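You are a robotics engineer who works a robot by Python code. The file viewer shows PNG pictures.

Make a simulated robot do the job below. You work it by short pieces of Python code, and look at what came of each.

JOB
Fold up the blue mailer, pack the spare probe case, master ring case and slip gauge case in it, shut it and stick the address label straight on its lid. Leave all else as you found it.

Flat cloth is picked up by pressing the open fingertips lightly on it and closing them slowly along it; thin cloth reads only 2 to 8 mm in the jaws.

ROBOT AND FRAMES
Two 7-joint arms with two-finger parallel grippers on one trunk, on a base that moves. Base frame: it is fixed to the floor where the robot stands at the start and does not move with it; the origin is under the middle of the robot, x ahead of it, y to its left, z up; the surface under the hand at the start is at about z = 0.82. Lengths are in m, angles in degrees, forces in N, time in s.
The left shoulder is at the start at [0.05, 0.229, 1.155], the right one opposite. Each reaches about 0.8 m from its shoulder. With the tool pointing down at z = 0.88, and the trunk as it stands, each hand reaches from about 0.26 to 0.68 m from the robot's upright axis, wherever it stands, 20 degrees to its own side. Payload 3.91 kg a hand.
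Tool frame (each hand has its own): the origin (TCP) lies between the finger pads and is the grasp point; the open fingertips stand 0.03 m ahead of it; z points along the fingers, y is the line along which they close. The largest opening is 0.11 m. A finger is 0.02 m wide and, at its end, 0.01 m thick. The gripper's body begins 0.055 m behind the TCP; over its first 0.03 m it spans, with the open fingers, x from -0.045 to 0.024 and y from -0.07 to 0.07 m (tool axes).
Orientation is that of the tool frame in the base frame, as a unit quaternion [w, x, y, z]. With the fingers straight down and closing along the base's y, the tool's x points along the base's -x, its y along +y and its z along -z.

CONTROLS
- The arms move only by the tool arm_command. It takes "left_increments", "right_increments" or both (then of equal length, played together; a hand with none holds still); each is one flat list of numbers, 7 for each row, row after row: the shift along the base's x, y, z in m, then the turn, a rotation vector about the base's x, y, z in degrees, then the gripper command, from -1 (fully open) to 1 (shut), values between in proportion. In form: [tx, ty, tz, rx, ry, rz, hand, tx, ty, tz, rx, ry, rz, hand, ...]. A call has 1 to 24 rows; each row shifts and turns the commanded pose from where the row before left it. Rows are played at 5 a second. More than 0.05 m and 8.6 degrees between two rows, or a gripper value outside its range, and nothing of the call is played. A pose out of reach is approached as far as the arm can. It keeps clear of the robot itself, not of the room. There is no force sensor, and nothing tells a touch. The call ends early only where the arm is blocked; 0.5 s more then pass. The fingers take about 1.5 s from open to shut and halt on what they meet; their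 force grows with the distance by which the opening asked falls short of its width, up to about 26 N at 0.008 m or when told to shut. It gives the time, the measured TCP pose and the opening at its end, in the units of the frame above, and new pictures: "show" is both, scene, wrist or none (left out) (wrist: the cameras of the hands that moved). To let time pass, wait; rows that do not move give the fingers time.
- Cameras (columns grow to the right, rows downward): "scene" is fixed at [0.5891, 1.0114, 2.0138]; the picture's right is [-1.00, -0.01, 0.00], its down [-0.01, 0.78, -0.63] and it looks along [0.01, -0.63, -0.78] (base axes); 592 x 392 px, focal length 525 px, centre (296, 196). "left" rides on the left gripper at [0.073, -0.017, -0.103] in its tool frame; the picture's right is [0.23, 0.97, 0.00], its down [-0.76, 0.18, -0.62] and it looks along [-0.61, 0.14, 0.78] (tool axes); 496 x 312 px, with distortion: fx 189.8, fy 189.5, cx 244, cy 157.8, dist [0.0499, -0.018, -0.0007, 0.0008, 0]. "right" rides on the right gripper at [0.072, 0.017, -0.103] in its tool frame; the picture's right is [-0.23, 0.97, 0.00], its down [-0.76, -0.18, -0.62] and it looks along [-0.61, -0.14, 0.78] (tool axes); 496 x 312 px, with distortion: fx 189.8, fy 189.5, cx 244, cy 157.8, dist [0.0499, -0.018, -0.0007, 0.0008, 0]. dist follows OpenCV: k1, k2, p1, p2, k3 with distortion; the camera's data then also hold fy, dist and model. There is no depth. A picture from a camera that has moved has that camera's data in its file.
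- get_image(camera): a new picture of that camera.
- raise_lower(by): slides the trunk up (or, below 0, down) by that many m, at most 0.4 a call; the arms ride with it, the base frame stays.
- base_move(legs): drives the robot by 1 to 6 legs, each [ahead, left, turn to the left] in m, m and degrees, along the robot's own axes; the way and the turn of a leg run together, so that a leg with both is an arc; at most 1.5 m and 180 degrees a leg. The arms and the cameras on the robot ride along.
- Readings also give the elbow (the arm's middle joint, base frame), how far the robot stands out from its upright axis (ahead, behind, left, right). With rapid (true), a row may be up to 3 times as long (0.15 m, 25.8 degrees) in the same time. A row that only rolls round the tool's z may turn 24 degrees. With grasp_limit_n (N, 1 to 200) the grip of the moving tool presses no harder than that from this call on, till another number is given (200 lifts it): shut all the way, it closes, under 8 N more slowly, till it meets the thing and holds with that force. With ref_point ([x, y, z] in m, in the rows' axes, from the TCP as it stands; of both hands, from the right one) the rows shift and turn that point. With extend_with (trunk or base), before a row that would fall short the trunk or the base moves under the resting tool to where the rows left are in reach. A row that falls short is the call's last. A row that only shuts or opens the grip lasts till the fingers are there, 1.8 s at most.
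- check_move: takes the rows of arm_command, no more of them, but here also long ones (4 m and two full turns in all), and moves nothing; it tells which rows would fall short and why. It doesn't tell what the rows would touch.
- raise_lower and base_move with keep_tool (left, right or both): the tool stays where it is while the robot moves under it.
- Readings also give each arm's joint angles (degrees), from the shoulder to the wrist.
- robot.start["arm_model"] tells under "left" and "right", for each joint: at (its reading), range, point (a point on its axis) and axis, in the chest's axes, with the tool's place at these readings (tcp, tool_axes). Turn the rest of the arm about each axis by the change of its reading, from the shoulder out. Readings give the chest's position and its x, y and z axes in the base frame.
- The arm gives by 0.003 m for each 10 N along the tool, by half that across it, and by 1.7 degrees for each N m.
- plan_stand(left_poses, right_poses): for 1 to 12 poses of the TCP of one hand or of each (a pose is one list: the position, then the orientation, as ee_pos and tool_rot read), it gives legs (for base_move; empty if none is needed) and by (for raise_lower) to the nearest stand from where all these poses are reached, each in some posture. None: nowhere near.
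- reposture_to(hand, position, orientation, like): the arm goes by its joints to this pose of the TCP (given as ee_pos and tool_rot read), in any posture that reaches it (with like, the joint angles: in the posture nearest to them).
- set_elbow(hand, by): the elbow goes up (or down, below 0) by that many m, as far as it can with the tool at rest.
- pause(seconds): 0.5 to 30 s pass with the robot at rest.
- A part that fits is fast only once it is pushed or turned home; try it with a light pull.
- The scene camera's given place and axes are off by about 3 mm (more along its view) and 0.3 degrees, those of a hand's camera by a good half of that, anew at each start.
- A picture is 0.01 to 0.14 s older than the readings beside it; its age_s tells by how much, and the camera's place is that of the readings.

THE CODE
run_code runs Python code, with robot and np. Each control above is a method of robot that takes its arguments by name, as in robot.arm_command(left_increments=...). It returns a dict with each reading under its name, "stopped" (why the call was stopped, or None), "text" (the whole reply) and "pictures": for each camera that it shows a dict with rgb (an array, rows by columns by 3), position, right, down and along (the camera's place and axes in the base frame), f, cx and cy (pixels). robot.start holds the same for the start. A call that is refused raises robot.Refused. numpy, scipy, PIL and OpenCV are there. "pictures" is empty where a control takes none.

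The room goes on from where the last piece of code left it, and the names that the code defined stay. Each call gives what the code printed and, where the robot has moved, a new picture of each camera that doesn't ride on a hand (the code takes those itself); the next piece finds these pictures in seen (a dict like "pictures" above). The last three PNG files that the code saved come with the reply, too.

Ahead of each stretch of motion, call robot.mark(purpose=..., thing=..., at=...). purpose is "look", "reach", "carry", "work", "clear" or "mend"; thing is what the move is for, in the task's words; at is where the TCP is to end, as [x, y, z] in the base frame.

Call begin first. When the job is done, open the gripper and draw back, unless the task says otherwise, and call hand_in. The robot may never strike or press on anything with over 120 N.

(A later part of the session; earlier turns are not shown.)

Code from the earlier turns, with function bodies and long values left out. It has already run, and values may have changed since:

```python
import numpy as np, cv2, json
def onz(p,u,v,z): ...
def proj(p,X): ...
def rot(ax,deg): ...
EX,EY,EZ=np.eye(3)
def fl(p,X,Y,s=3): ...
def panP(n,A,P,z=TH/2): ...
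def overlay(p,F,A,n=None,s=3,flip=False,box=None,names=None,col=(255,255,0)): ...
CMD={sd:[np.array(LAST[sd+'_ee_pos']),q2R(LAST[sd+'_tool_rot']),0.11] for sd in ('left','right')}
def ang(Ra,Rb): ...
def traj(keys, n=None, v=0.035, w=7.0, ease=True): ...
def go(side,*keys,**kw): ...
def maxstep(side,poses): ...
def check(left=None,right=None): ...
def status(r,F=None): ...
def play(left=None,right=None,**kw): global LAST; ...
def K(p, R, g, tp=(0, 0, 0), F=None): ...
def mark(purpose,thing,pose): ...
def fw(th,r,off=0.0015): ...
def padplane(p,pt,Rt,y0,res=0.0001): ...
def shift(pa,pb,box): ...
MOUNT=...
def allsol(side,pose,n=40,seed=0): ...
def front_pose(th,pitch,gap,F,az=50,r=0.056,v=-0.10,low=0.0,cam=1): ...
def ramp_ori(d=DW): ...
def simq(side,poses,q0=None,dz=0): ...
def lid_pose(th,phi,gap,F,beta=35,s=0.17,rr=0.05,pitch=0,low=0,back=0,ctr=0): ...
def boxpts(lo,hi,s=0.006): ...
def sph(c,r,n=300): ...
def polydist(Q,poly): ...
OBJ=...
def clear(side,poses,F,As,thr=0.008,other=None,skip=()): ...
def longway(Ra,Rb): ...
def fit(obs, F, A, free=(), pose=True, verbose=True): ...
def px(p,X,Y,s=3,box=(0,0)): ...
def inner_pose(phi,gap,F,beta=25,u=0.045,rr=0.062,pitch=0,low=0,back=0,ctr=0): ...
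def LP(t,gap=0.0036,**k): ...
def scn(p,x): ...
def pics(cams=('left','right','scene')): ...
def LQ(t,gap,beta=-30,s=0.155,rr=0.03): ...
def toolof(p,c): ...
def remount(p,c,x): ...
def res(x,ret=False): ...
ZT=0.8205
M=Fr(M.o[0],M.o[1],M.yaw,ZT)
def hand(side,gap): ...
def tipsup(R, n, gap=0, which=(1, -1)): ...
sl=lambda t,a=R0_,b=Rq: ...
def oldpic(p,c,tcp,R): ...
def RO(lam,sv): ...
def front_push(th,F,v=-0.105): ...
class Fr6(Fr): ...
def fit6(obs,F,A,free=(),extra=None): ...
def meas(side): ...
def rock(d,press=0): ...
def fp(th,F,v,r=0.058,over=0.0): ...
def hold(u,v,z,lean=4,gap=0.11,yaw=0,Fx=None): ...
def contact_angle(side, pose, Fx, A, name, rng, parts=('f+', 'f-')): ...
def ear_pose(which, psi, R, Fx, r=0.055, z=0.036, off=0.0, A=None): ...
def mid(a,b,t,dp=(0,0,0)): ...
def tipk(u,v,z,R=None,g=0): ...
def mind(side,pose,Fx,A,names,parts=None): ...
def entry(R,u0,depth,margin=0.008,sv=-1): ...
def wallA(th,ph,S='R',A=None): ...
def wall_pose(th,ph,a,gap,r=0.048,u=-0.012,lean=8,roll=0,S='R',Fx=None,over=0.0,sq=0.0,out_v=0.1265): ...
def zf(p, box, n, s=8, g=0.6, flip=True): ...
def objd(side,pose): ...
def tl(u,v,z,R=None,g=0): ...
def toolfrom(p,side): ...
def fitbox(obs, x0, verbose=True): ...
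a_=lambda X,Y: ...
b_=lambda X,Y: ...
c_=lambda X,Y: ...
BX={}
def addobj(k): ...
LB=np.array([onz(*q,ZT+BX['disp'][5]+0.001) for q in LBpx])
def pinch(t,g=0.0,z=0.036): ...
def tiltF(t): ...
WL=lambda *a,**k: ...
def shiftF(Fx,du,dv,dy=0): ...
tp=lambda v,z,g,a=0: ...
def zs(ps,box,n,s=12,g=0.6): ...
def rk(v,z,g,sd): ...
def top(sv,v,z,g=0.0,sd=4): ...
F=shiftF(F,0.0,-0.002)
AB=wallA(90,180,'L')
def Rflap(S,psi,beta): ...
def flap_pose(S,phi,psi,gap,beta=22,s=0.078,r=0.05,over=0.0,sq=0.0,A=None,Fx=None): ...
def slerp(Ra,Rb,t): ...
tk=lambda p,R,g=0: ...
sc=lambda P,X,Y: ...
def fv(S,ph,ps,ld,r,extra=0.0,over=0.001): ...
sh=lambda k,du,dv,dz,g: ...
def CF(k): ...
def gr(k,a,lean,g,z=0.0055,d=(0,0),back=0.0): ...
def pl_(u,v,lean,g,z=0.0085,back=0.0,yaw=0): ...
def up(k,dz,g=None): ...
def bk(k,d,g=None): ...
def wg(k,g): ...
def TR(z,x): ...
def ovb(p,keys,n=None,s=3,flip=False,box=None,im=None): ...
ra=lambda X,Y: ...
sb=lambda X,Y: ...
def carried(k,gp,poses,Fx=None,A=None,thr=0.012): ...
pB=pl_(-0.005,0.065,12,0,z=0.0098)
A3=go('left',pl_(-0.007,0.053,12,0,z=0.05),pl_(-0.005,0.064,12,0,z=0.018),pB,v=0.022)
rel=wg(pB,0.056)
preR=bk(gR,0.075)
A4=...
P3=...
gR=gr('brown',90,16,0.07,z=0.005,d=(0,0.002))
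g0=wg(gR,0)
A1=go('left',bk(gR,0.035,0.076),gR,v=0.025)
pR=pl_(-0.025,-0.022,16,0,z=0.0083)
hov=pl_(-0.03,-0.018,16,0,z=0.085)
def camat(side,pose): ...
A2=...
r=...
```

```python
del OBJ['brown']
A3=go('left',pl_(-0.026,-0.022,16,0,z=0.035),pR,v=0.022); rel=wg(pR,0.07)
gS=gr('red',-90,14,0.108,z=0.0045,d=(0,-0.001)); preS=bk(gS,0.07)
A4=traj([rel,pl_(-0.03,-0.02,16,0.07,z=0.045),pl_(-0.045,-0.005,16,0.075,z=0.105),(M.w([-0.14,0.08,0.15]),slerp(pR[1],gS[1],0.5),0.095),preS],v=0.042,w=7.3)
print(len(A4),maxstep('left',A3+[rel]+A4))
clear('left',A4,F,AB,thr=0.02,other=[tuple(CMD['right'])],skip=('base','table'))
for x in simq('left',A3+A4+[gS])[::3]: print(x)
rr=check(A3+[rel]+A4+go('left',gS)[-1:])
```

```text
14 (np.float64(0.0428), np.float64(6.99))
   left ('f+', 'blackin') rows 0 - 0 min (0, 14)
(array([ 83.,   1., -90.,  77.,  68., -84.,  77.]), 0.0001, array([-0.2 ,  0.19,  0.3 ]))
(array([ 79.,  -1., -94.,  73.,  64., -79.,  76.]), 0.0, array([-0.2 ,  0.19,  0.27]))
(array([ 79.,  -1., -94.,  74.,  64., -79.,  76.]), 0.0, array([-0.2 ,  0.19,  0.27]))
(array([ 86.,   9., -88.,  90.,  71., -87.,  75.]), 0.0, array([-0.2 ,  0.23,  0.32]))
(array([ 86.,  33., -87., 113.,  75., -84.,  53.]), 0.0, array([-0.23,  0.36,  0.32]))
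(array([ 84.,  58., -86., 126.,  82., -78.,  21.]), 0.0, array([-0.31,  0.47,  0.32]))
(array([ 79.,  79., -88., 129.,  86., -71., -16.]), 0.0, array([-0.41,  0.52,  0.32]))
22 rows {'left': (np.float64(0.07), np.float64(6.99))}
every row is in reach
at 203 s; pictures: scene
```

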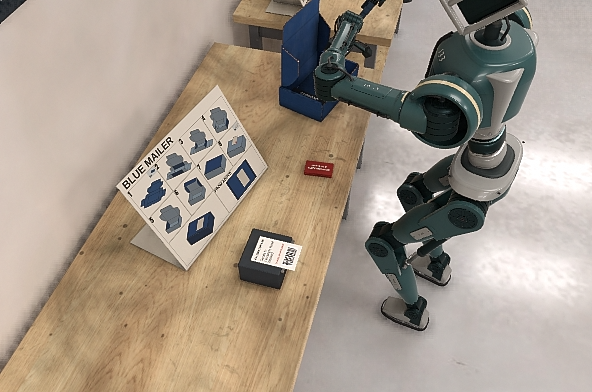

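```python
r=play(A3+[rel])
if not r['stopped'] and r['left_finger_gap']>0.064:
    mark('reach','slip gauge case',gS)
    r=play(A4)
    P=pics(); P5=P
    ovb(P['left'],['red'],'a.png',flip=True,im=overlay(P['left'],F,AB))
    overlay(P['scene'],F,AB,'c.png',s=8,box=(245,0,375,130))
```

```text
left M [-0.0677 -0.1034  0.0354] meas-cmd mm [-1.1  0.6 -0.3] fk-cmd [-1.7  0.3  0.8] rot [-0.4  0.1  0.1] gap 0.07 q [76.2, -0.9, -93.7, 71.8, 62.5, -78.0, 75.9]
right M [-0.0989 -0.2868  0.2454] meas-cmd mm [-0.5 -2.   0.7] fk-cmd [-1.3 -0.4  1.7] rot [ 0.3 -0.   0.1] gap 0.0497 q [71.9, 62.6, -53.8, 117.2, -105.0, 86.3, -147.5]
t 204.8 chest [0.0919, -0.1106, 1.1566] stopped None
left M [-0.2084  0.2617  0.1006] meas-cmd mm [-0.9  1.6  0.5] fk-cmd [-1.2  0.9  1.6] rot [-0.2 -0.  -0. ] gap 0.1058 q [75.5, 81.3, -85.8, 129.1, 86.9, -70.2, -21.0]
right M [-0.099  -0.2869  0.2454] meas-cmd mm [-0.6 -2.1  0.7] fk-cmd [-1.2 -0.1  1.1] rot [ 0.3 -0.  -0. ] gap 0.0497 q [71.8, 62.6, -53.8, 117.2, -105.0, 86.2, -147.5]
t 208.1 chest [0.0919, -0.1106, 1.1571] stopped None
at 208 s; pictures: scene, a.png, c.png
```

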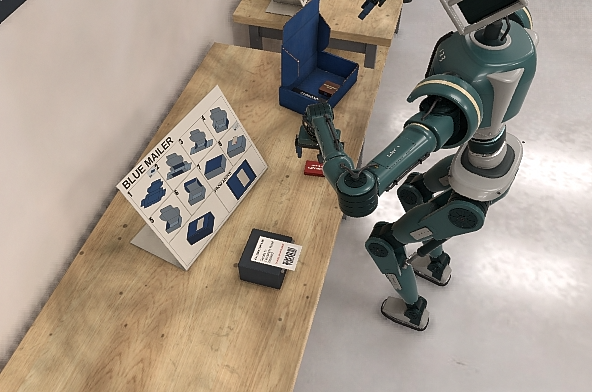

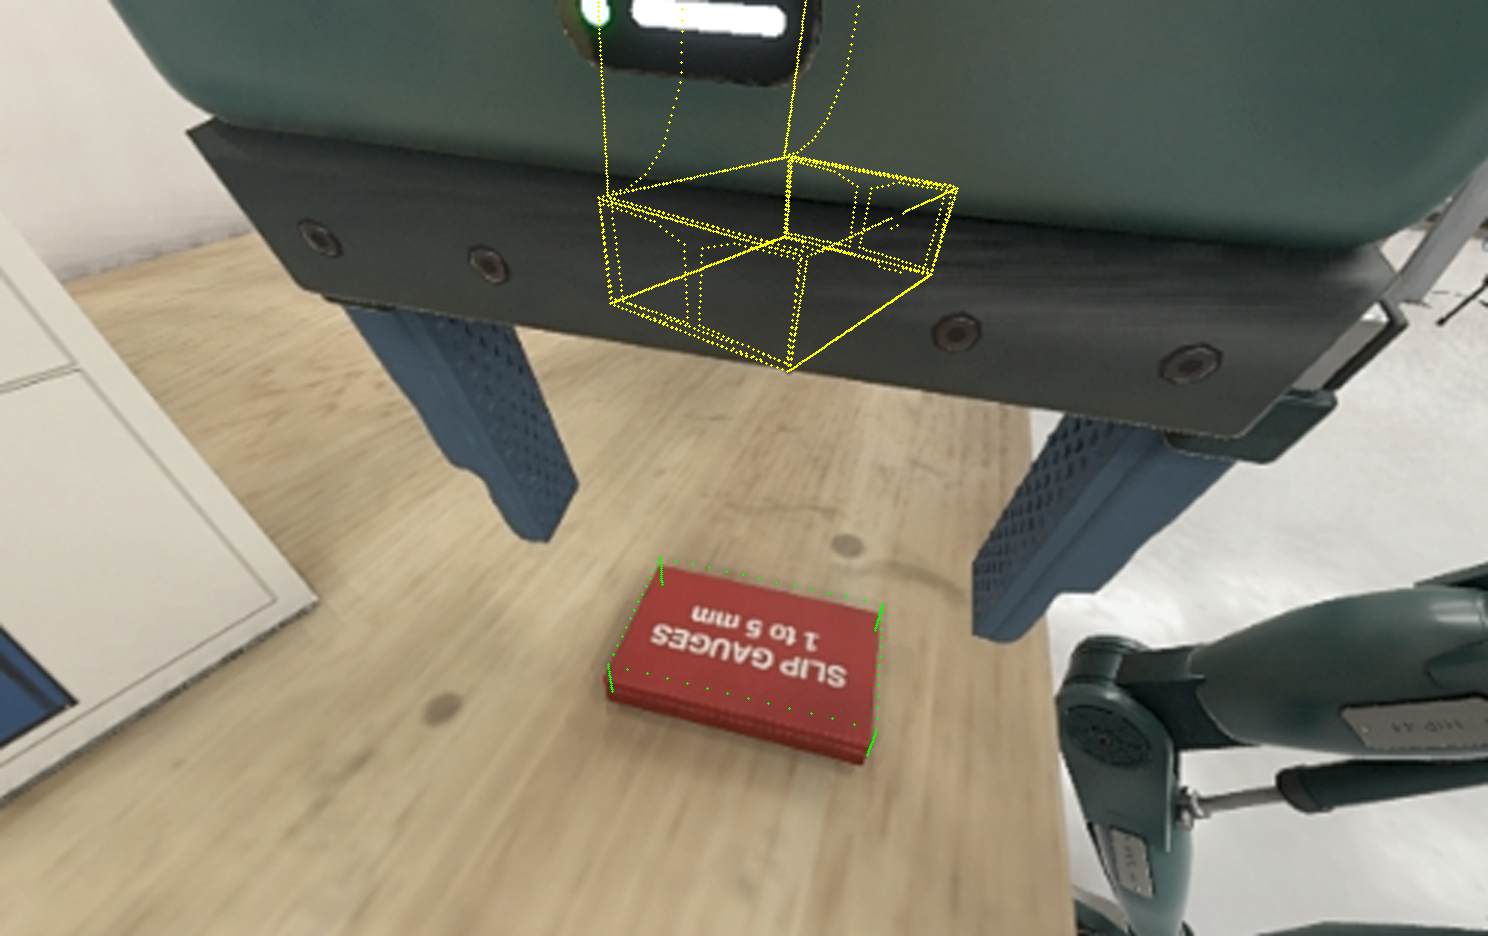

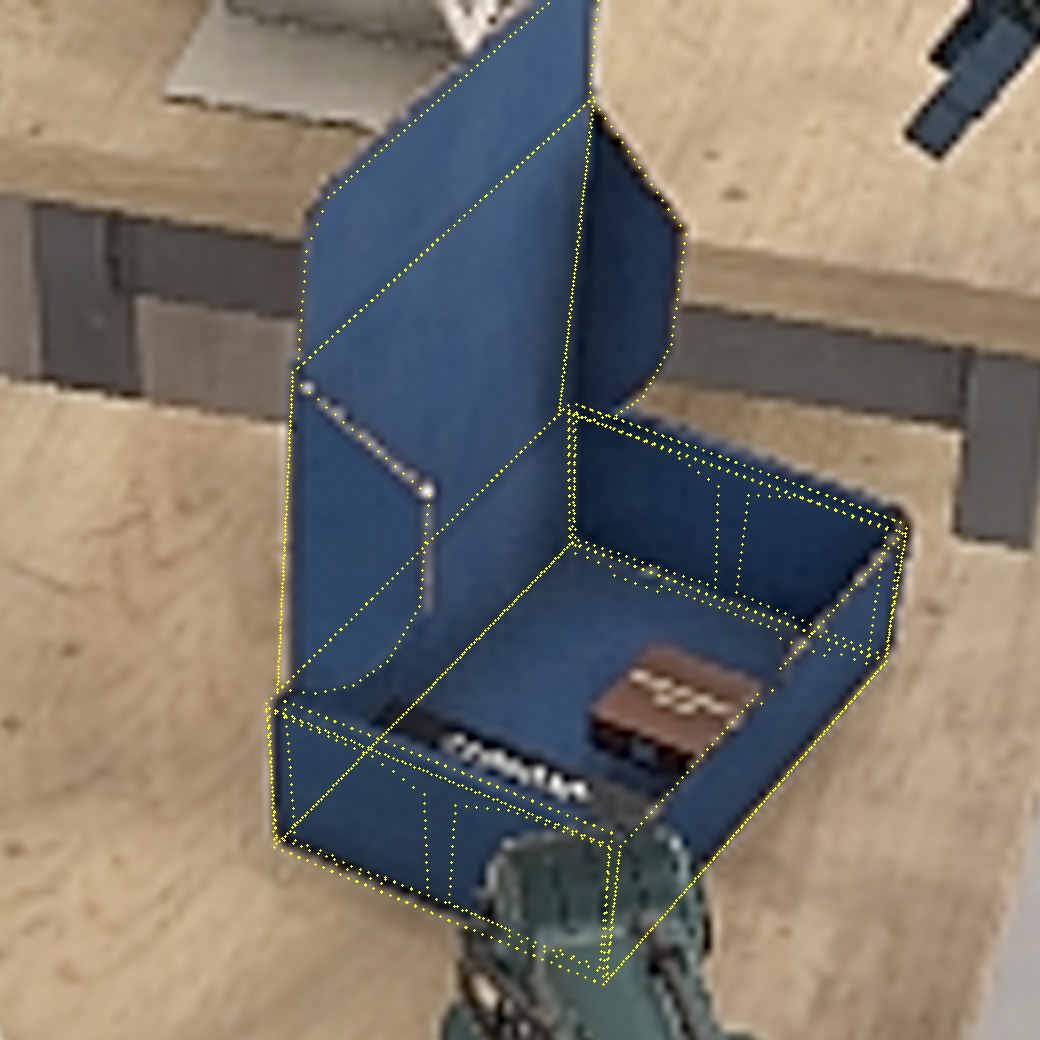

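```python
pl=P['left']
for X,Y in ((659,565),(881,612),(867,741),(606,679)): print(CF('red').l(onz(*fl(pl,X,Y),ZT+0.0145)).round(4))
c0=CF('red').w(np.array([0.0,0.0018,0])); BX['red'][:2]=c0[:2]; BX['red'][5]=0.0145
OBJ['brownin']=F.w(boxpts([-0.0555,-0.051,0.003],[0.0015,0.007,0.023],0.005))
gS=gr('red',-90,14,0.1,z=0.0045,d=(0,-0.002)); g0=wg(gS,0)
A1=go('left',bk(gS,0.035,0.104),gS,v=0.025)
pS=pl_(0.037,-0.018,14,0,z=0.0078); hov=pl_(0.005,-0.006,14,0,z=0.09)
A2=traj([g0,bk(g0,0.05),(M.w([-0.15,0.09,0.145]),slerp(gS[1],pS[1],0.6),0),(F.w([-0.045,0.02,0.135]),slerp(gS[1],pS[1],0.95),0),hov,pl_(0.033,-0.014,14,0,z=0.045),pl_(0.037,-0.018,14,0,z=0.02),pS],n=21,v=0.036,w=7.5)
print(len(A2),maxstep('left',A1+A2))
clear('left',[wg(k,0.085) for k in A2]+[wg(pS,0.095)],F,AB,thr=0.015,other=[tuple(CMD['right'])],skip=('red','base','table'))
carried('red',gS,A2,thr=0.025);
```

```text
[ 0.0422 -0.0209  0.0145]
[-0.0422 -0.0211  0.0145]
[-0.0401  0.0272  0.0145]
[0.0415 0.0279 0.0145]
21 (np.float64(0.0355), np.float64(6.03))
   left ('body', 'fR') rows 17 - 21 min (19, 8)
   left ('f+', 'blackin') rows 18 - 21 min (21, -2)
carried red {'back': [(18, 25), (19, 22), (20, 22)], 'blackin': [(18, 17), (19, 18), (20, 18)], 'brownin': [(18, 11), (19, 10), (20, 10)]}
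at 208 s; pictures: none, as the robot has not moved
```

```python
pS=pl_(0.039,-0.0195,14,0,z=0.0078)
A2=traj([g0,bk(g0,0.05),(M.w([-0.15,0.09,0.145]),slerp(gS[1],pS[1],0.6),0),(F.w([-0.045,0.02,0.135]),slerp(gS[1],pS[1],0.95),0),hov,pl_(0.035,-0.015,14,0,z=0.045),pl_(0.039,-0.0195,14,0,z=0.02),pS],n=21,v=0.036,w=7.5)
r=play(A1+[g0])
if 0.076<r['left_finger_gap']<0.092 and not r['stopped']:
    gp=r['left_finger_gap']
    mark('carry','slip gauge case',pS)
    r=play(A2+[wg(pS,gp+0.0095)])
    P=pics(); P6=P
    overlay(P['left'],F,AB,'a.png',flip=True)
    overlay(P['right'],F,AB,'b.png',flip=True)
    overlay(P['scene'],F,AB,'c.png',s=8,box=(245,0,375,130))
```

```text
left M [-0.203   0.2445  0.0308] meas-cmd mm [-0.9 -0.3 -1.4] fk-cmd [-0.8 -0.2  0.6] rot [0.2 0.3 0. ] gap 0.0844 q [70.1, 74.7, -93.3, 124.5, 76.8, -61.5, -17.3]
right M [-0.099  -0.2869  0.2454] meas-cmd mm [-0.6 -2.1  0.7] fk-cmd [-1.2 -0.1  1.1] rot [ 0.3 -0.  -0. ] gap 0.0497 q [71.8, 62.6, -53.8, 117.2, -105.0, 86.2, -147.5]
t 210.4 chest [0.0919, -0.1106, 1.157] stopped None
left M [-0.0027 -0.1052  0.0339] meas-cmd mm [-1.1  0.3 -1.6] fk-cmd [-2.2  0.2  0.2] rot [0. 0. 0.] gap 0.0933 q [76.8, -8.5, -91.7, 47.9, 68.0, -74.1, 59.1]
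right M [-0.099  -0.2868  0.2454] meas-cmd mm [-0.6 -2.   0.7] fk-cmd [-1.  -0.2  2.3] rot [0.2 0.1 0.1] gap 0.0497 q [72.6, 62.8, -54.6, 117.2, -104.8, 85.9, -147.4]
t 215.1 chest [0.0919, -0.1105, 1.1566] stopped None
at 215 s; pictures: scene, a.png, b.png, c.png
```

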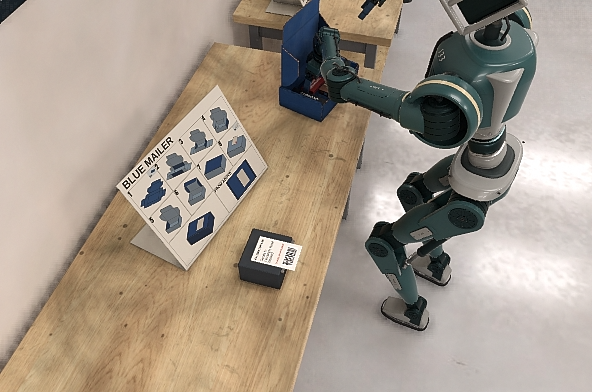

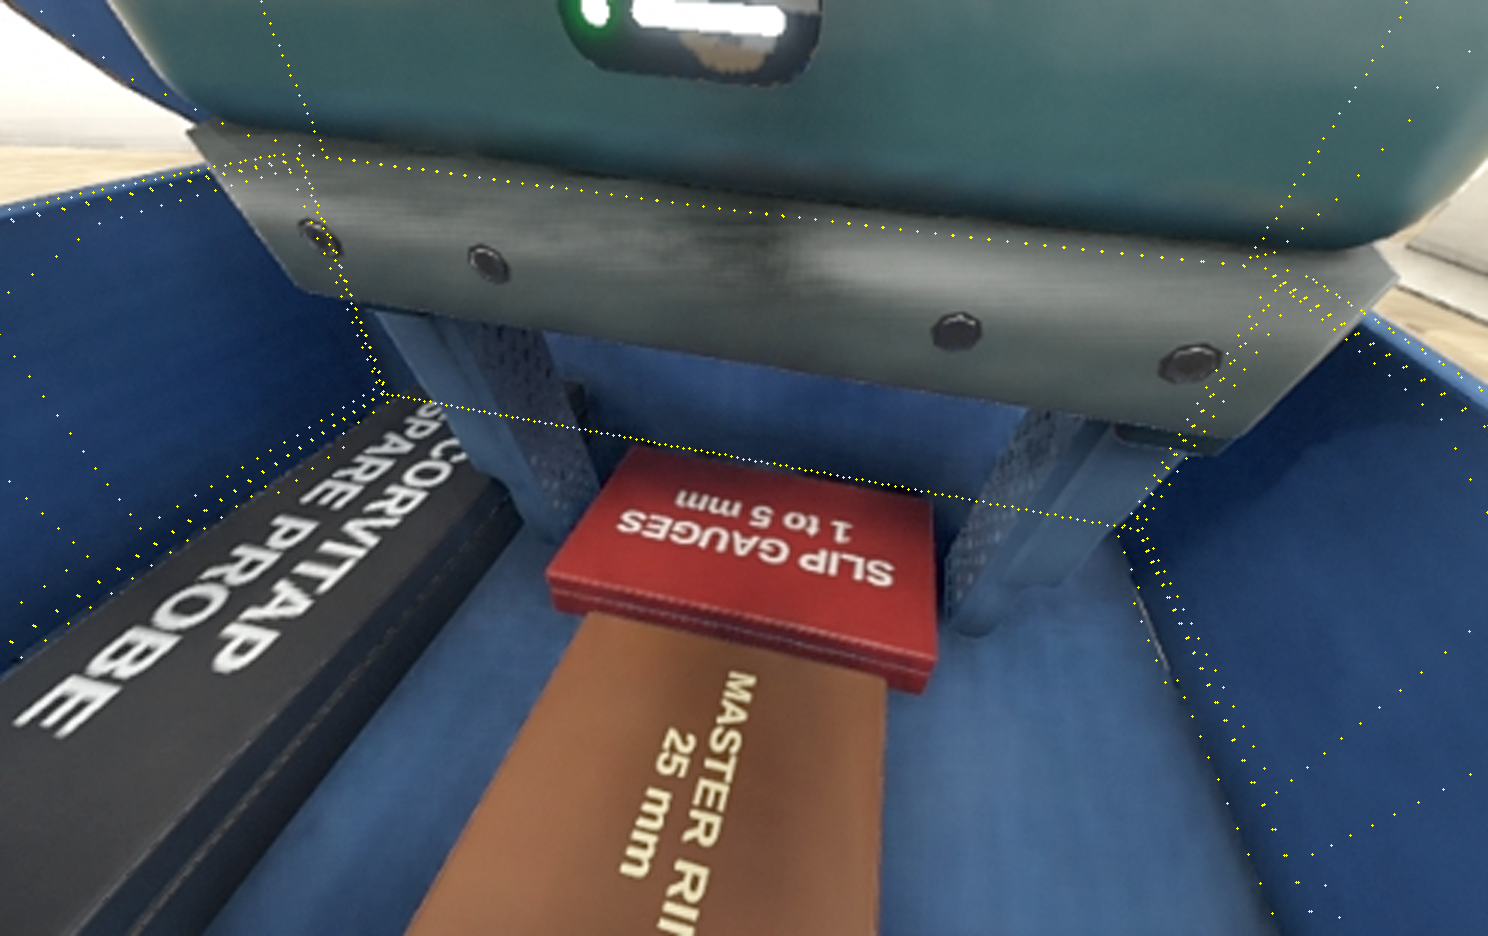

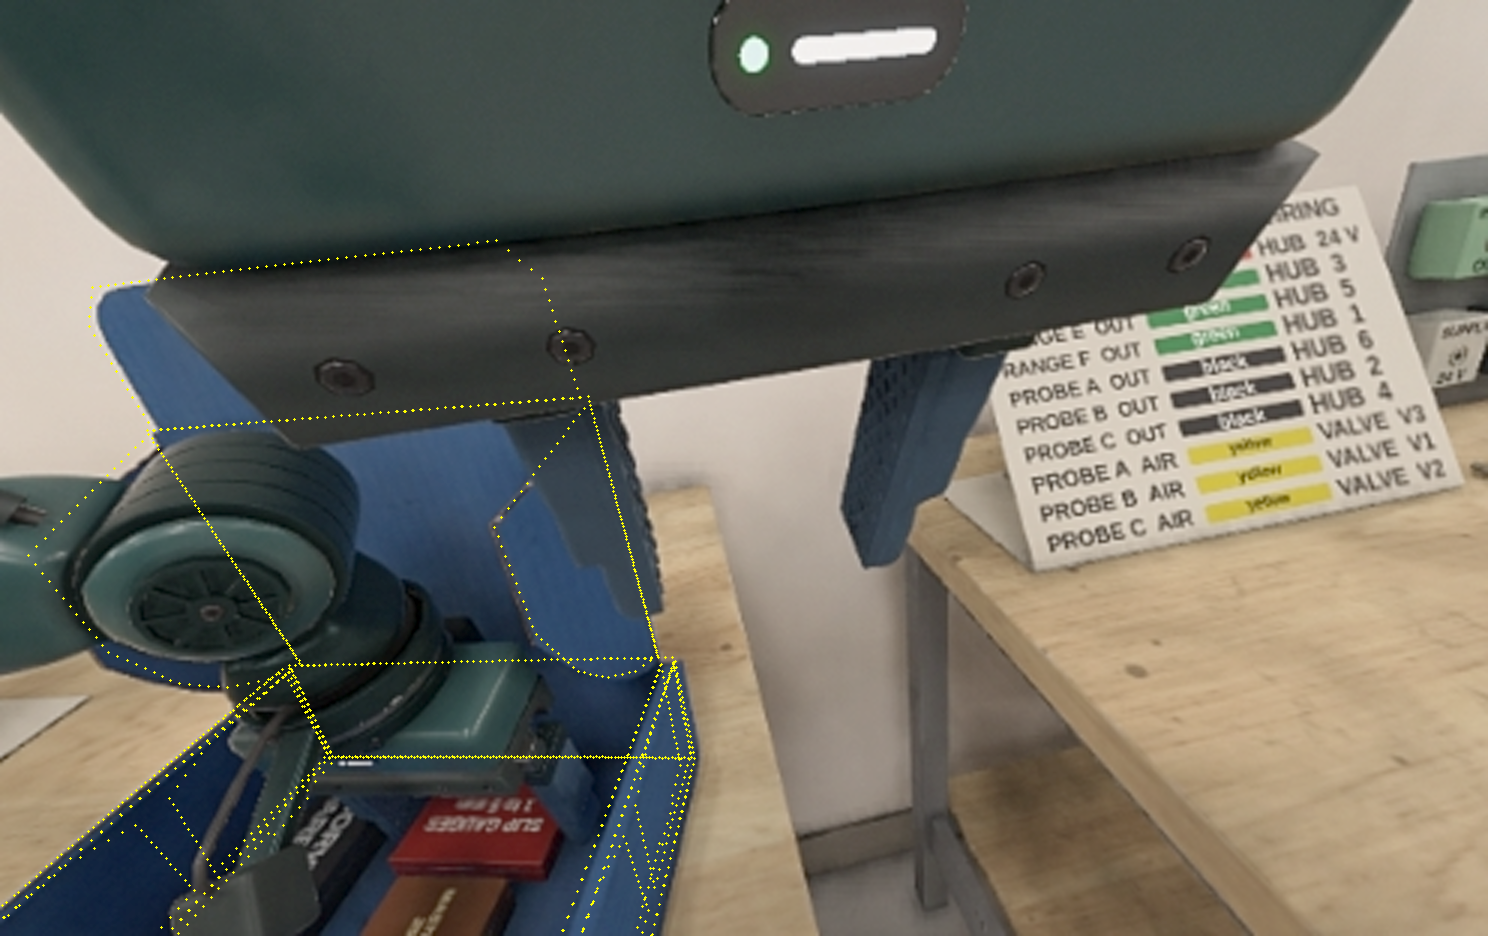

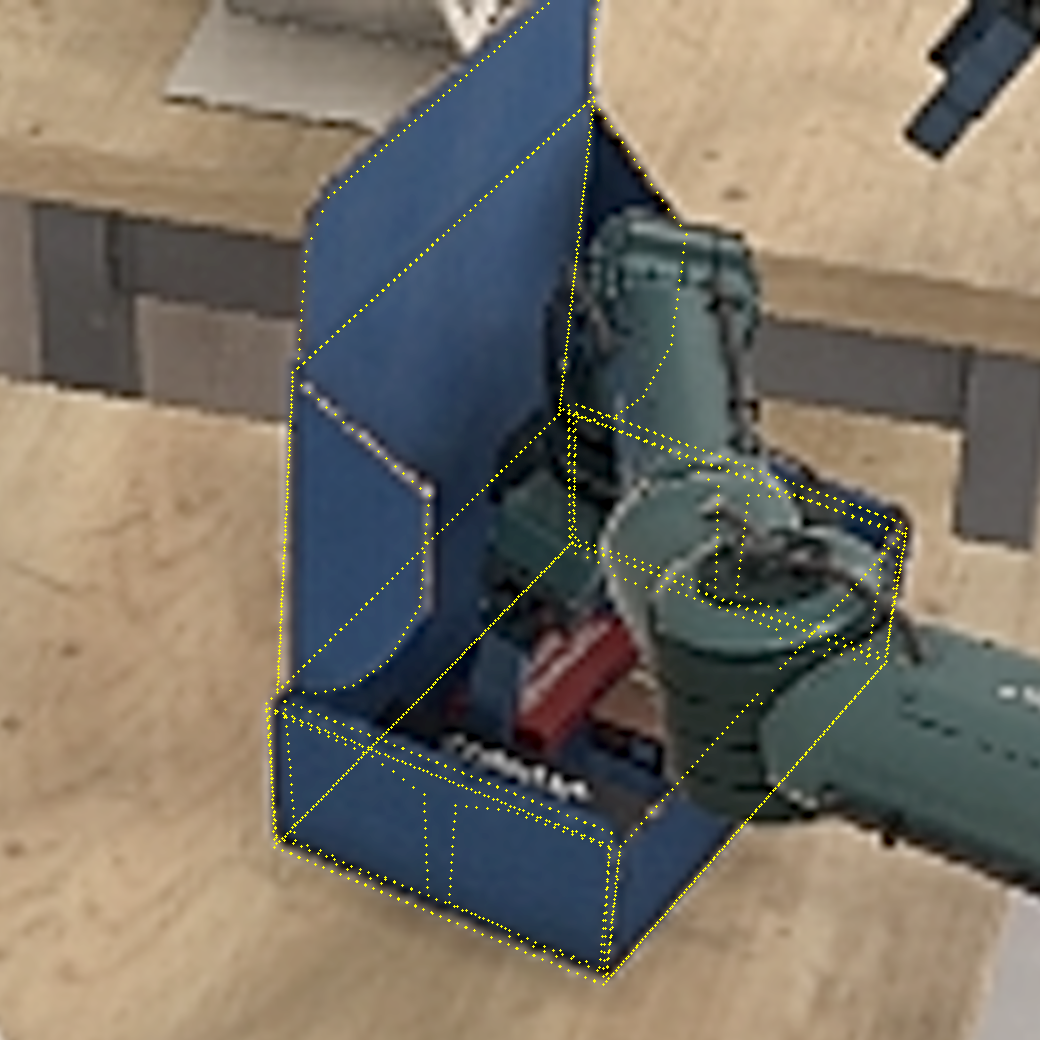

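```python
del OBJ['red']; OBJ['redin']=F.w(boxpts([0.0115,-0.062,0.003],[0.0595,0.023,0.0175],0.005))
R0=np.c_[[0,0,1.],[0,-1.,0],[1.,0,0]]   # pointing +u, camera up
def Rt(beta,psi=20,roll=0): return rot(EY,beta)@rot(EZ,psi)@R0@rot(EZ,roll)
def LA(th,ph,**k): A=dict(AB); A.update(lid=180-AB['back']-th,tuck=ph); A.update(k); return A
def tp_(th,ph,r,v): return panP('tuck',LA(th,ph),[(0.318+r,v)],0)[0]
print(tp_(85.5,0,0.068,0.06),tp_(24,103,0.068,0.06),tp_(24,103,0.046,0.06),tp_(0,90,0.068,0))
for psi in (15,30):
  for roll in (0,90,-90):
    print('psi',psi,'roll',roll)
    for th,ph,b in ((85.5,0,25),(68,60,0),(19,103,5)):
        k=K(tp_(th,ph,0.068 if ph<70 else 0.046,0.06),Rt(b,psi,roll),0,(-0.0095,0,0.0085 if ph<70 else 0.0285),F)
        S=allsol('right',k,25); S=[s for s in S if s[5]>0] if len(S) else []
        print('   ',th,ph,[list(map(int,s)) for s in (S[:1]+S[len(S)//2:len(S)//2+1]+S[-1:])])
```

```text
[0.06814571 0.06       0.30486607] [-0.07691081  0.06        0.07547448] [-0.07271301  0.06        0.09707027] [-0.07788254  0.          0.00845431]
psi 15 roll 0
    85.5 0 [[69, 13, -53, 98, -160, 78, 53, -24, -30, 24], [69, 13, -53, 98, -160, 78, 53, -24, -30, 24], [69, 13, -53, 98, -160, 78, 53, -24, -30, 24]]
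    68 60 [[10, -10, -35, 123, 151, 50, 17, -45, -18, 4], [34, 15, -56, 123, 151, 68, 53, -35, -31, 9], [71, 25, -90, 123, 161, 83, 88, -26, -36, 24]]
    19 103 [[3, 12, -50, 117, 129, 46, 59, -50, -29, 3], [-17, -14, -28, 117, 148, 21, 12, -60, -15, 5], [63, 23, -111, 117, 147, 88, 105, -28, -35, 20]]
psi 15 roll 90
    85.5 0 [[71, 17, -58, 100, -158, 76, 147, -24, -32, 25], [119, 20, -116, 100, -138, 50, -169, -27, -34, 47], [139, 3, -144, 100, -140, 32, -137, -31, -25, 56]]
    68 60 [[8, -10, -32, 123, 154, 47, 104, -47, -17, 4], [15, 0, -38, 123, 151, 53, 118, -43, -22, 4], [32, 16, -54, 123, 150, 65, 143, -36, -31, 8]]
    19 103 [[-5, 7, -41, 116, 129, 36, 141, -54, -26, 3], [-11, -2, -34, 116, 135, 28, 127, -57, -21, 3], [9, 19, -56, 116, 128, 51, 158, -47, -32, 4]]
psi 15 roll -90
    85.5 0 [[69, 13, -55, 98, -161, 78, -35, -24, -30, 24], [70, 13, -56, 98, -161, 78, -34, -24, -30, 24], [94, 21, -86, 98, -146, 67, -10, -24, -34, 36]]
    68 60 [[14, -4, -40, 122, 147, 53, -62, -44, -21, 4], [5, -16, -32, 122, 151, 44, -80, -48, -14, 4], [5, -16, -32, 122, 151, 44, -80, -48, -14, 4]]
    19 103 [[-7, 2, -41, 115, 127, 34, -42, -55, -23, 3], [-14, -8, -33, 115, 134, 24, -59, -58, -18, 4], [-14, -8, -33, 115, 134, 24, -59, -58, -18, 4]]
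psi 30 roll 0
    85.5 0 [[50, -4, -21, 99, -161, 76, 16, -28, -22, 15], [62, 15, -43, 99, -149, 66, 38, -26, -31, 21], [91, 30, -82, 99, -139, 47, 68, -25, -38, 34]]
    68 60 []
    19 103 [[-1, 15, -38, 119, 160, 26, 32, -52, -30, 3], [-17, -16, -16, 119, -149, 30, -46, -59, -14, 5], [13, 28, -55, 119, 142, 36, 65, -46, -37, 6]]
psi 30 roll 90
    85.5 0 [[60, 16, -42, 100, -149, 65, 128, -26, -32, 20], [119, 26, -120, 100, -146, 29, -167, -28, -37, 46], [128, 20, -133, 100, -156, 24, -145, -29, -34, 51]]
    68 60 [[57, 36, -76, 124, 161, 55, 169, -31, -41, 20], [57, 36, -76, 124, 161, 55, 169, -31, -41, 20], [83, 36, -103, 124, 159, 62, -168, -28, -41, 30]]
    19 103 [[3, 21, -43, 118, 151, 27, 138, -50, -33, 4], [-17, -20, -11, 118, -141, 33, 33, -59, -12, 5], [50, 37, -96, 118, 135, 57, -168, -34, -42, 17]]
psi 30 roll -90
    85.5 0 [[49, -2, -25, 100, -161, 76, -70, -28, -23, 15], [81, 27, -71, 100, -142, 54, -28, -25, -37, 30], [89, 29, -81, 100, -141, 49, -20, -25, -38, 33]]
    68 60 [[51, 31, -71, 124, 161, 56, -19, -32, -39, 17], [94, 29, -115, 124, 161, 69, 22, -25, -38, 35], [94, 29, -115, 124, 161, 69, 22, -25, -38, 35]]
    19 103 [[-4, 12, -37, 118, 159, 24, -60, -53, -29, 3], [-19, -20, -15, 118, -145, 30, -145, -60, -12, 6], [73, 27, -123, 118, 141, 74, 28, -27, -37, 24]]
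at 215 s; pictures: none, as the robot has not moved
```

```python
# left: pointing +u, closing line vertical; sgn=+1: camera to the left(+v), -1: camera to the right
def Rl(beta,psi=-20,sgn=1): return rot(EY,beta)@rot(EZ,psi)@R0@rot(EZ,-90*sgn)
for sgn in (1,-1):
    R_=Rl(0,0,sgn); print('sgn',sgn,'x',R_[:,0].round(1),'y',R_[:,1].round(1))
    ys=-np.sign(R_[2,1]); g_=0.06
    def kk(th,ph,b,edge,dz=0):
        return K(tp_(th,ph,0.068 if edge else 0.046,-0.05)+[0,0,dz],Rl(b,-20,sgn),g_,(0,ys*(g_/2+0.0095),0.0085 if edge else 0.0285),F)
    k0=kk(85.5,0,25,1,0.012)
    T_=go('left',pl_(0.025,-0.015,14,0.093,z=0.05),pl_(-0.03,-0.01,22,0.09,z=0.13),(F.w([-0.06,-0.03,0.27]),slerp(pS[1],k0[1],0.6),0.07),k0,kk(68,10,20,1),kk(68,60,3,1),kk(45,90,10,0),kk(19,103,25,0))
    print(ang(pS[1],k0[1]))
    for x in simq('left',T_)[::4]+simq('left',T_)[-1:]: print('  ',x)
for roll in (0,90,-90):
    Rs=Rflap('R',20,25)@rot(EZ,roll); ks=K([0.096,-0.124,0.058],Rs,0,(0,0,0.008),F)
    print('stop roll',roll,'x',Rs[:,0].round(2),ang(CMD['right'][1],ks[1]))
    T_=go('right',ks)
    for x in simq('right',T_)[::4]+simq('right',T_)[-1:]: print('  ',x)
```

```text
sgn 1 x [0. 1. 0.] y [ 0. -0.  1.]
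109.70734352932601
   (array([ 78.,  -7., -91.,  51.,  69., -76.,  60.]), 0.0, array([-0.21,  0.15,  0.27]))
   (array([ 89.,   4., -89.,  85.,  66., -88.,  80.]), 0.0, array([-0.2 ,  0.21,  0.33]))
   (array([ 98.,   2., -92.,  93.,  63., -91.,  65.]), 0.0, array([-0.2 ,  0.2 ,  0.38]))
   (array([106.,   2., -95.,  99.,  59., -88.,  48.]), 0.0, array([-0.21,  0.2 ,  0.42]))
   (array([111.,   5., -98.,  93.,  52., -72.,  20.]), 0.0, array([-0.22,  0.22,  0.45]))
   (array([ 111.,    7., -101.,   84.,   46.,  -52.,   -2.]), 0.0, array([-0.22,  0.23,  0.44]))
   (array([ 106.,    6., -111.,  111.,   10.,  -79.,   24.]), 0.0001, array([-0.21,  0.22,  0.42]))
   (array([  95.,    4., -117.,  114.,    8.,  -81.,   31.]), 0.0, array([-0.2 ,  0.21,  0.35]))
   (array([  92.,    4., -117.,  111.,   11.,  -76.,   31.]), 0.0002, array([-0.2 ,  0.21,  0.34]))
sgn -1 x [ 0. -1.  0.] y [ 0. -0. -1.]
94.0953417088364
   (array([ 78.,  -7., -91.,  51.,  69., -76.,  60.]), 0.0, array([-0.21,  0.15,  0.27]))
   (array([ 88.,   4., -88.,  86.,  67., -87.,  82.]), 0.0, array([-0.2 ,  0.21,  0.33]))
   (array([ 88.,  10., -80.,  97.,  62., -84., 107.]), 0.0, array([-0.2 ,  0.24,  0.33]))
   (array([ 86.,  12., -73., 106.,  52., -82., 133.]), 0.0, array([-0.2 ,  0.26,  0.32]))
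   (array([ 87.,   5., -68.,  84.,  38., -70., 143.]), 0.0, array([-0.2 ,  0.22,  0.33]))
   (array([ 81.,   8., -72., 103.,  18., -78., 163.]), 0.0, array([-0.2 ,  0.23,  0.29]))
   (array([ 62.,  10., -84., 116., -15., -82., 169.]), 0.0, array([-0.23,  0.25,  0.2 ]))
   (array([ 52.,  11., -81., 111.,  -7., -78., 169.]), 0.0002, array([-0.26,  0.25,  0.15]))
   (array([ 52.,  11., -81., 111.,  -7., -78., 169.]), 0.0002, array([-0.26,  0.25,  0.15]))
stop roll 0 x [0.14 0.4  0.91] 145.54587132154518
   (array([  72.,   62.,  -55.,  116., -104.,   86., -145.]), 0.0001, array([-0.38, -0.51,  0.3 ]))
   (array([  70.,   55.,  -55.,  103.,  -98.,   86., -131.]), 0.0, array([-0.36, -0.49,  0.28]))
   (array([  66.,   50.,  -54.,   89.,  -90.,   82., -118.]), 0.0, array([-0.34, -0.47,  0.26]))
   (array([  61.,   44.,  -51.,   76.,  -82.,   78., -106.]), 0.0, array([-0.33, -0.45,  0.23]))
   (array([ 56.,  39., -48.,  65., -74.,  71., -95.]), 0.0, array([-0.32, -0.43,  0.21]))
   (array([ 52.,  33., -45.,  54., -67.,  64., -83.]), 0.0, array([-0.31, -0.4 ,  0.18]))
   (array([ 51.,  31., -44.,  52., -66.,  62., -81.]), 0.0001, array([-0.31, -0.39,  0.18]))
stop roll 90 x [ 0.94 -0.34  0.  ] 133.25438718627885
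   (array([  72.,   63.,  -55.,  117., -106.,   84., -150.]), 0.0002, array([-0.39, -0.51,  0.3 ]))
   (array([  79.,   68.,  -76.,  118., -112.,   58., -169.]), 0.0001, array([-0.41, -0.52,  0.32]))
   (array([ 123.,   57., -142.,  112., -123.,   14., -169.]), 0.0, array([-0.38, -0.49,  0.42]))
   (array([ 109.,   54., -137.,   99., -151.,   -5., -169.]), 0.0, array([-0.35, -0.49,  0.39]))
   (array([ 103.,   41., -139.,   77., -161.,  -28., -169.]), 0.0396, array([-0.3 , -0.44,  0.38]))
   (array([  77.,   12., -138.,    5., -161.,  -78., -169.]), 0.0835, array([-0.24, -0.3 ,  0.25]))
   (array([  77.,   12., -139.,    5., -161.,  -78., -169.]), 0.0865, array([-0.24, -0.3 ,  0.25]))
stop roll -90 x [-0.94  0.34  0.  ] 70.71748810273274
   (array([  71.,   62.,  -55.,  115., -104.,   84., -147.]), 0.0, array([-0.39, -0.51,  0.3 ]))
   (array([  62.,   56.,  -54.,   99.,  -94.,   69., -148.]), 0.0, array([-0.37, -0.49,  0.26]))
   (array([  53.,   45.,  -50.,   76.,  -78.,   60., -158.]), 0.0, array([-0.34, -0.45,  0.21]))
   (array([  48.,   28.,  -34.,   52.,  -74.,   66., -169.]), 0.0002, array([-0.32, -0.38,  0.16]))
   (array([  48.,   28.,  -34.,   52.,  -74.,   66., -169.]), 0.0002, array([-0.32, -0.38,  0.16]))
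at 215 s; pictures: none, as the robot has not moved
```

```python
VT=-0.05; GT=0.06; PSI=-20
def kt(th,ph,b,s=0.018,off=(0,0),g=GT,Fx=None,r=None):
    # lower finger's back on the tuck: on its edge (s behind the tip), or with the tip's leading corner on its face
    R_=Rl(b,PSI,1); lead=s*np.cos(np.radians(PSI))+0.0095*abs(np.sin(np.radians(PSI)))
    if th-ph>=b and r is None: X=tp_(th,ph,0.068,VT); t_=(0,-(g/2+0.0095),0.0285-s)
    else: X=tp_(th,ph,r or 0.068-lead,VT+0.0095*np.cos(np.radians(PSI))+s*np.sin(np.radians(PSI))); t_=(0.0095,-(g/2+0.0095),0.0285)
    return K(X+[off[0],0,off[1]],R_,g,t_,Fx or F)
def force(th,ph,b,My=(0.8,0.78),ty=(40,35),r=0.048):
    MH=My[0]*min(1,(85.5-th)/ty[0]); MC=My[1]*min(1,ph/ty[1]); al=th-ph; rr_=0.068 if al>=b else r
    ft=MC/rr_; fa=(ft*(rr_+0.161*np.cos(np.radians(ph)))-MH)/(0.161*np.sin(np.radians(ph))); gam=al+90-np.degrees(np.arctan2(fa,ft))
    gn=90+b if al>=b else 90+al; f=np.hypot(ft,fa)
    return f,gam,gn-gam
PATH=[(70,4.5,30),(70,13,18),(71,24,6),(72,40,-4),(72,60,-8),(70,78,-8),(56,88,-4),(42,96,2),(30,102,8)]
for p_ in PATH: print(p_,np.round(force(*p_),0),F.l(kt(*p_)[0]).round(3))
k0=kt(85.5,0,30,off=(0.004,0.007))
L1=go('left',pl_(0.028,-0.016,14,0.093,z=0.045),pl_(-0.015,-0.01,18,0.088,z=0.115),(F.w([-0.045,-0.02,0.25]),slerp(pS[1],k0[1],0.55),0.072),bk(k0,0.045)[:1]+(slerp(pS[1],k0[1],0.93),GT),k0,v=0.036,w=7.2)
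clear('left',L1,F,AB,thr=0.012,skip=('base','table'))
Rs=Rflap('R',20,25)
def kstop(du=0,back=0,Fx=None): return bk(K([0.086+du,-0.124,0.056],Rs,0,(0,0.0095*np.sign(-Rs[0,1]),0.0125),Fx or F),back)
c=CMD['right']
R1=go('right',(F.w([0.03,-0.215,0.15]),slerp(c[1],kstop()[1],0.55),0.02),kstop(0.012,0.04)[:1]+(slerp(c[1],kstop()[1],0.93),0),kstop(0.006),n=len(L1),w=7.2)
clear('right',R1,F,AB,thr=0.012,other=L1)
print(len(L1)); rr=check(L1,R1)
L2=traj([k0]+[kt(*p_) for p_ in PATH]+[kt(19,100,12)],v=0.02)
for x in simq('left',L1+L2)[::4]: print(x)
print(simq('right',R1)[-1])
```

```text
(70, 4.5, 30) [  3. 100.  20.] [ 0.014 -0.046  0.329]
(70, 13, 18) [18. 70. 38.] [-0.003 -0.046  0.326]
(71, 24, 6) [23. 67. 29.] [-0.019 -0.046  0.32 ]
(72, 40, -4) [22. 64. 22.] [-0.035 -0.046  0.306]
(72, 60, -8) [15. 60. 22.] [-0.047 -0.046  0.283]
(70, 78, -8) [13. 57. 25.] [-0.053 -0.046  0.258]
(56, 88, -4) [16. 52.  6.] [-0.079 -0.046  0.223]
(42, 96, 2) [16. 42. -6.] [-0.093 -0.046  0.187]
(30, 102, 8) [ 17.  30. -12.] [-0.095 -0.046  0.155]
   left ('f+', 'blackin') rows 0 - 0 min (0, -1)
   left ('f+', 'redin') rows 0 - 0 min (0, 0)
   left ('f-', 'redin') rows 0 - 0 min (0, -2)
   left ('body', 'fR') rows 0 - 1 min (0, 8)
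   left ('f-', 'tuck') rows 19 - 20 min (20, 5)
   right ('f-', 'back') rows 19 - 20 min (20, 4)
   right ('f-', 'eBR') rows 19 - 20 min (20, 4)
   right ('f-', 'sR') rows 19 - 20 min (20, 3)
   right ('f-', 'tR') rows 19 - 20 min (20, 7)
   right ('f-', 'iR') rows 20 - 20 min (20, 11)
21
21 rows {'left': (np.float64(0.0382), np.float64(6.82)), 'right': (np.float64(0.0205), np.float64(7.56))}
every row is in reach
(array([ 78.,  -7., -91.,  51.,  69., -76.,  60.]), 0.0, array([-0.21,  0.15,  0.27]))
(array([ 89.,   2., -89.,  80.,  69., -87.,  73.]), 0.0, array([-0.2 ,  0.2 ,  0.33]))
(array([ 97.,   2., -92.,  89.,  64., -88.,  59.]), 0.0, array([-0.2 ,  0.2 ,  0.37]))
(array([104.,   5., -94.,  98.,  59., -85.,  41.]), 0.0, array([-0.21,  0.21,  0.41]))
(array([112.,   8., -93.,  91.,  58., -71.,   9.]), 0.0, array([-0.22,  0.24,  0.45]))
(array([108.,   5., -96.,  76.,  55., -53., -14.]), 0.0, array([-0.21,  0.22,  0.43]))
(array([109.,   9., -96.,  93.,  49., -60.,  -1.]), 0.0, array([-0.21,  0.24,  0.43]))
(array([ 107.,    9., -105.,  107.,   15.,  -73.,   17.]), 0.0, array([-0.21,  0.24,  0.42]))
(array([  99.,    3., -116.,  110.,   -9.,  -88.,   25.]), 0.0, array([-0.2 ,  0.21,  0.38]))
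(array([  92.,    1., -119.,  113.,   -9.,  -93.,   27.]), 0.0, array([-0.2 ,  0.2 ,  0.34]))
(array([  86.,    1., -120.,  111.,   -5.,  -88.,   30.]), 0.0002, array([-0.2,  0.2,  0.3]))
(array([ 52.,  31., -46.,  50., -63.,  62., -82.]), 0.0001, array([-0.31, -0.39,  0.18]))
at 215 s; pictures: scene
```

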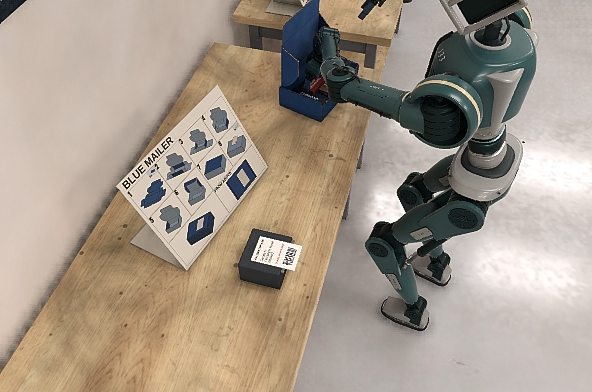

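```python
L1=go('left',pl_(0.034,-0.0195,14,0.094,z=0.03),pl_(0.02,-0.014,15,0.093,z=0.062),pl_(-0.015,-0.01,18,0.088,z=0.115),(F.w([-0.045,-0.02,0.25]),slerp(pS[1],k0[1],0.55),0.072),bk(k0,0.045)[:1]+(slerp(pS[1],k0[1],0.93),GT),k0,n=22,v=0.036,w=7.2)
R1=go('right',(F.w([0.03,-0.215,0.15]),slerp(c[1],kstop()[1],0.55),0.02),kstop(0.012,0.04)[:1]+(slerp(c[1],kstop()[1],0.93),0),kstop(0.006),n=22,w=7.2)
clear('left',L1,F,AB,thr=0.01,skip=('base','table','redin','blackin'))
mark('reach','lid of the blue mailer',k0)
r=play(L1,R1)
P=pics(); P7=P
overlay(P['left'],F,AB,'a.png')
overlay(P['right'],F,AB,'b.png')
overlay(P['scene'],F,AB,'c.png',s=8,box=(245,0,375,130))
```

```text
left ('body', 'fR') rows 0 - 1 min (0, 6)
   left ('f-', 'tuck') rows 20 - 21 min (21, 5)
left M [ 0.0469 -0.1349  0.3511] meas-cmd mm [-1.   0.6  0.1] fk-cmd [-0.9  0.4  3.2] rot [-0.1 -0.2  0.1] gap 0.0602 q [108.0, 5.6, -95.3, 76.4, 54.9, -53.1, -13.7]
right M [ 0.0555 -0.2279  0.0609] meas-cmd mm [-0.5 -0.2 -0.4] fk-cmd [-1.3 -0.4  3.7] rot [-0.2 -0.4 -0.2] gap 0.0002 q [51.9, 32.0, -45.5, 51.0, -63.5, 61.6, -81.8]
t 220.1 chest [0.0916, -0.1113, 1.1549] stopped None
at 220 s; pictures: scene, a.png, b.png, c.png
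```

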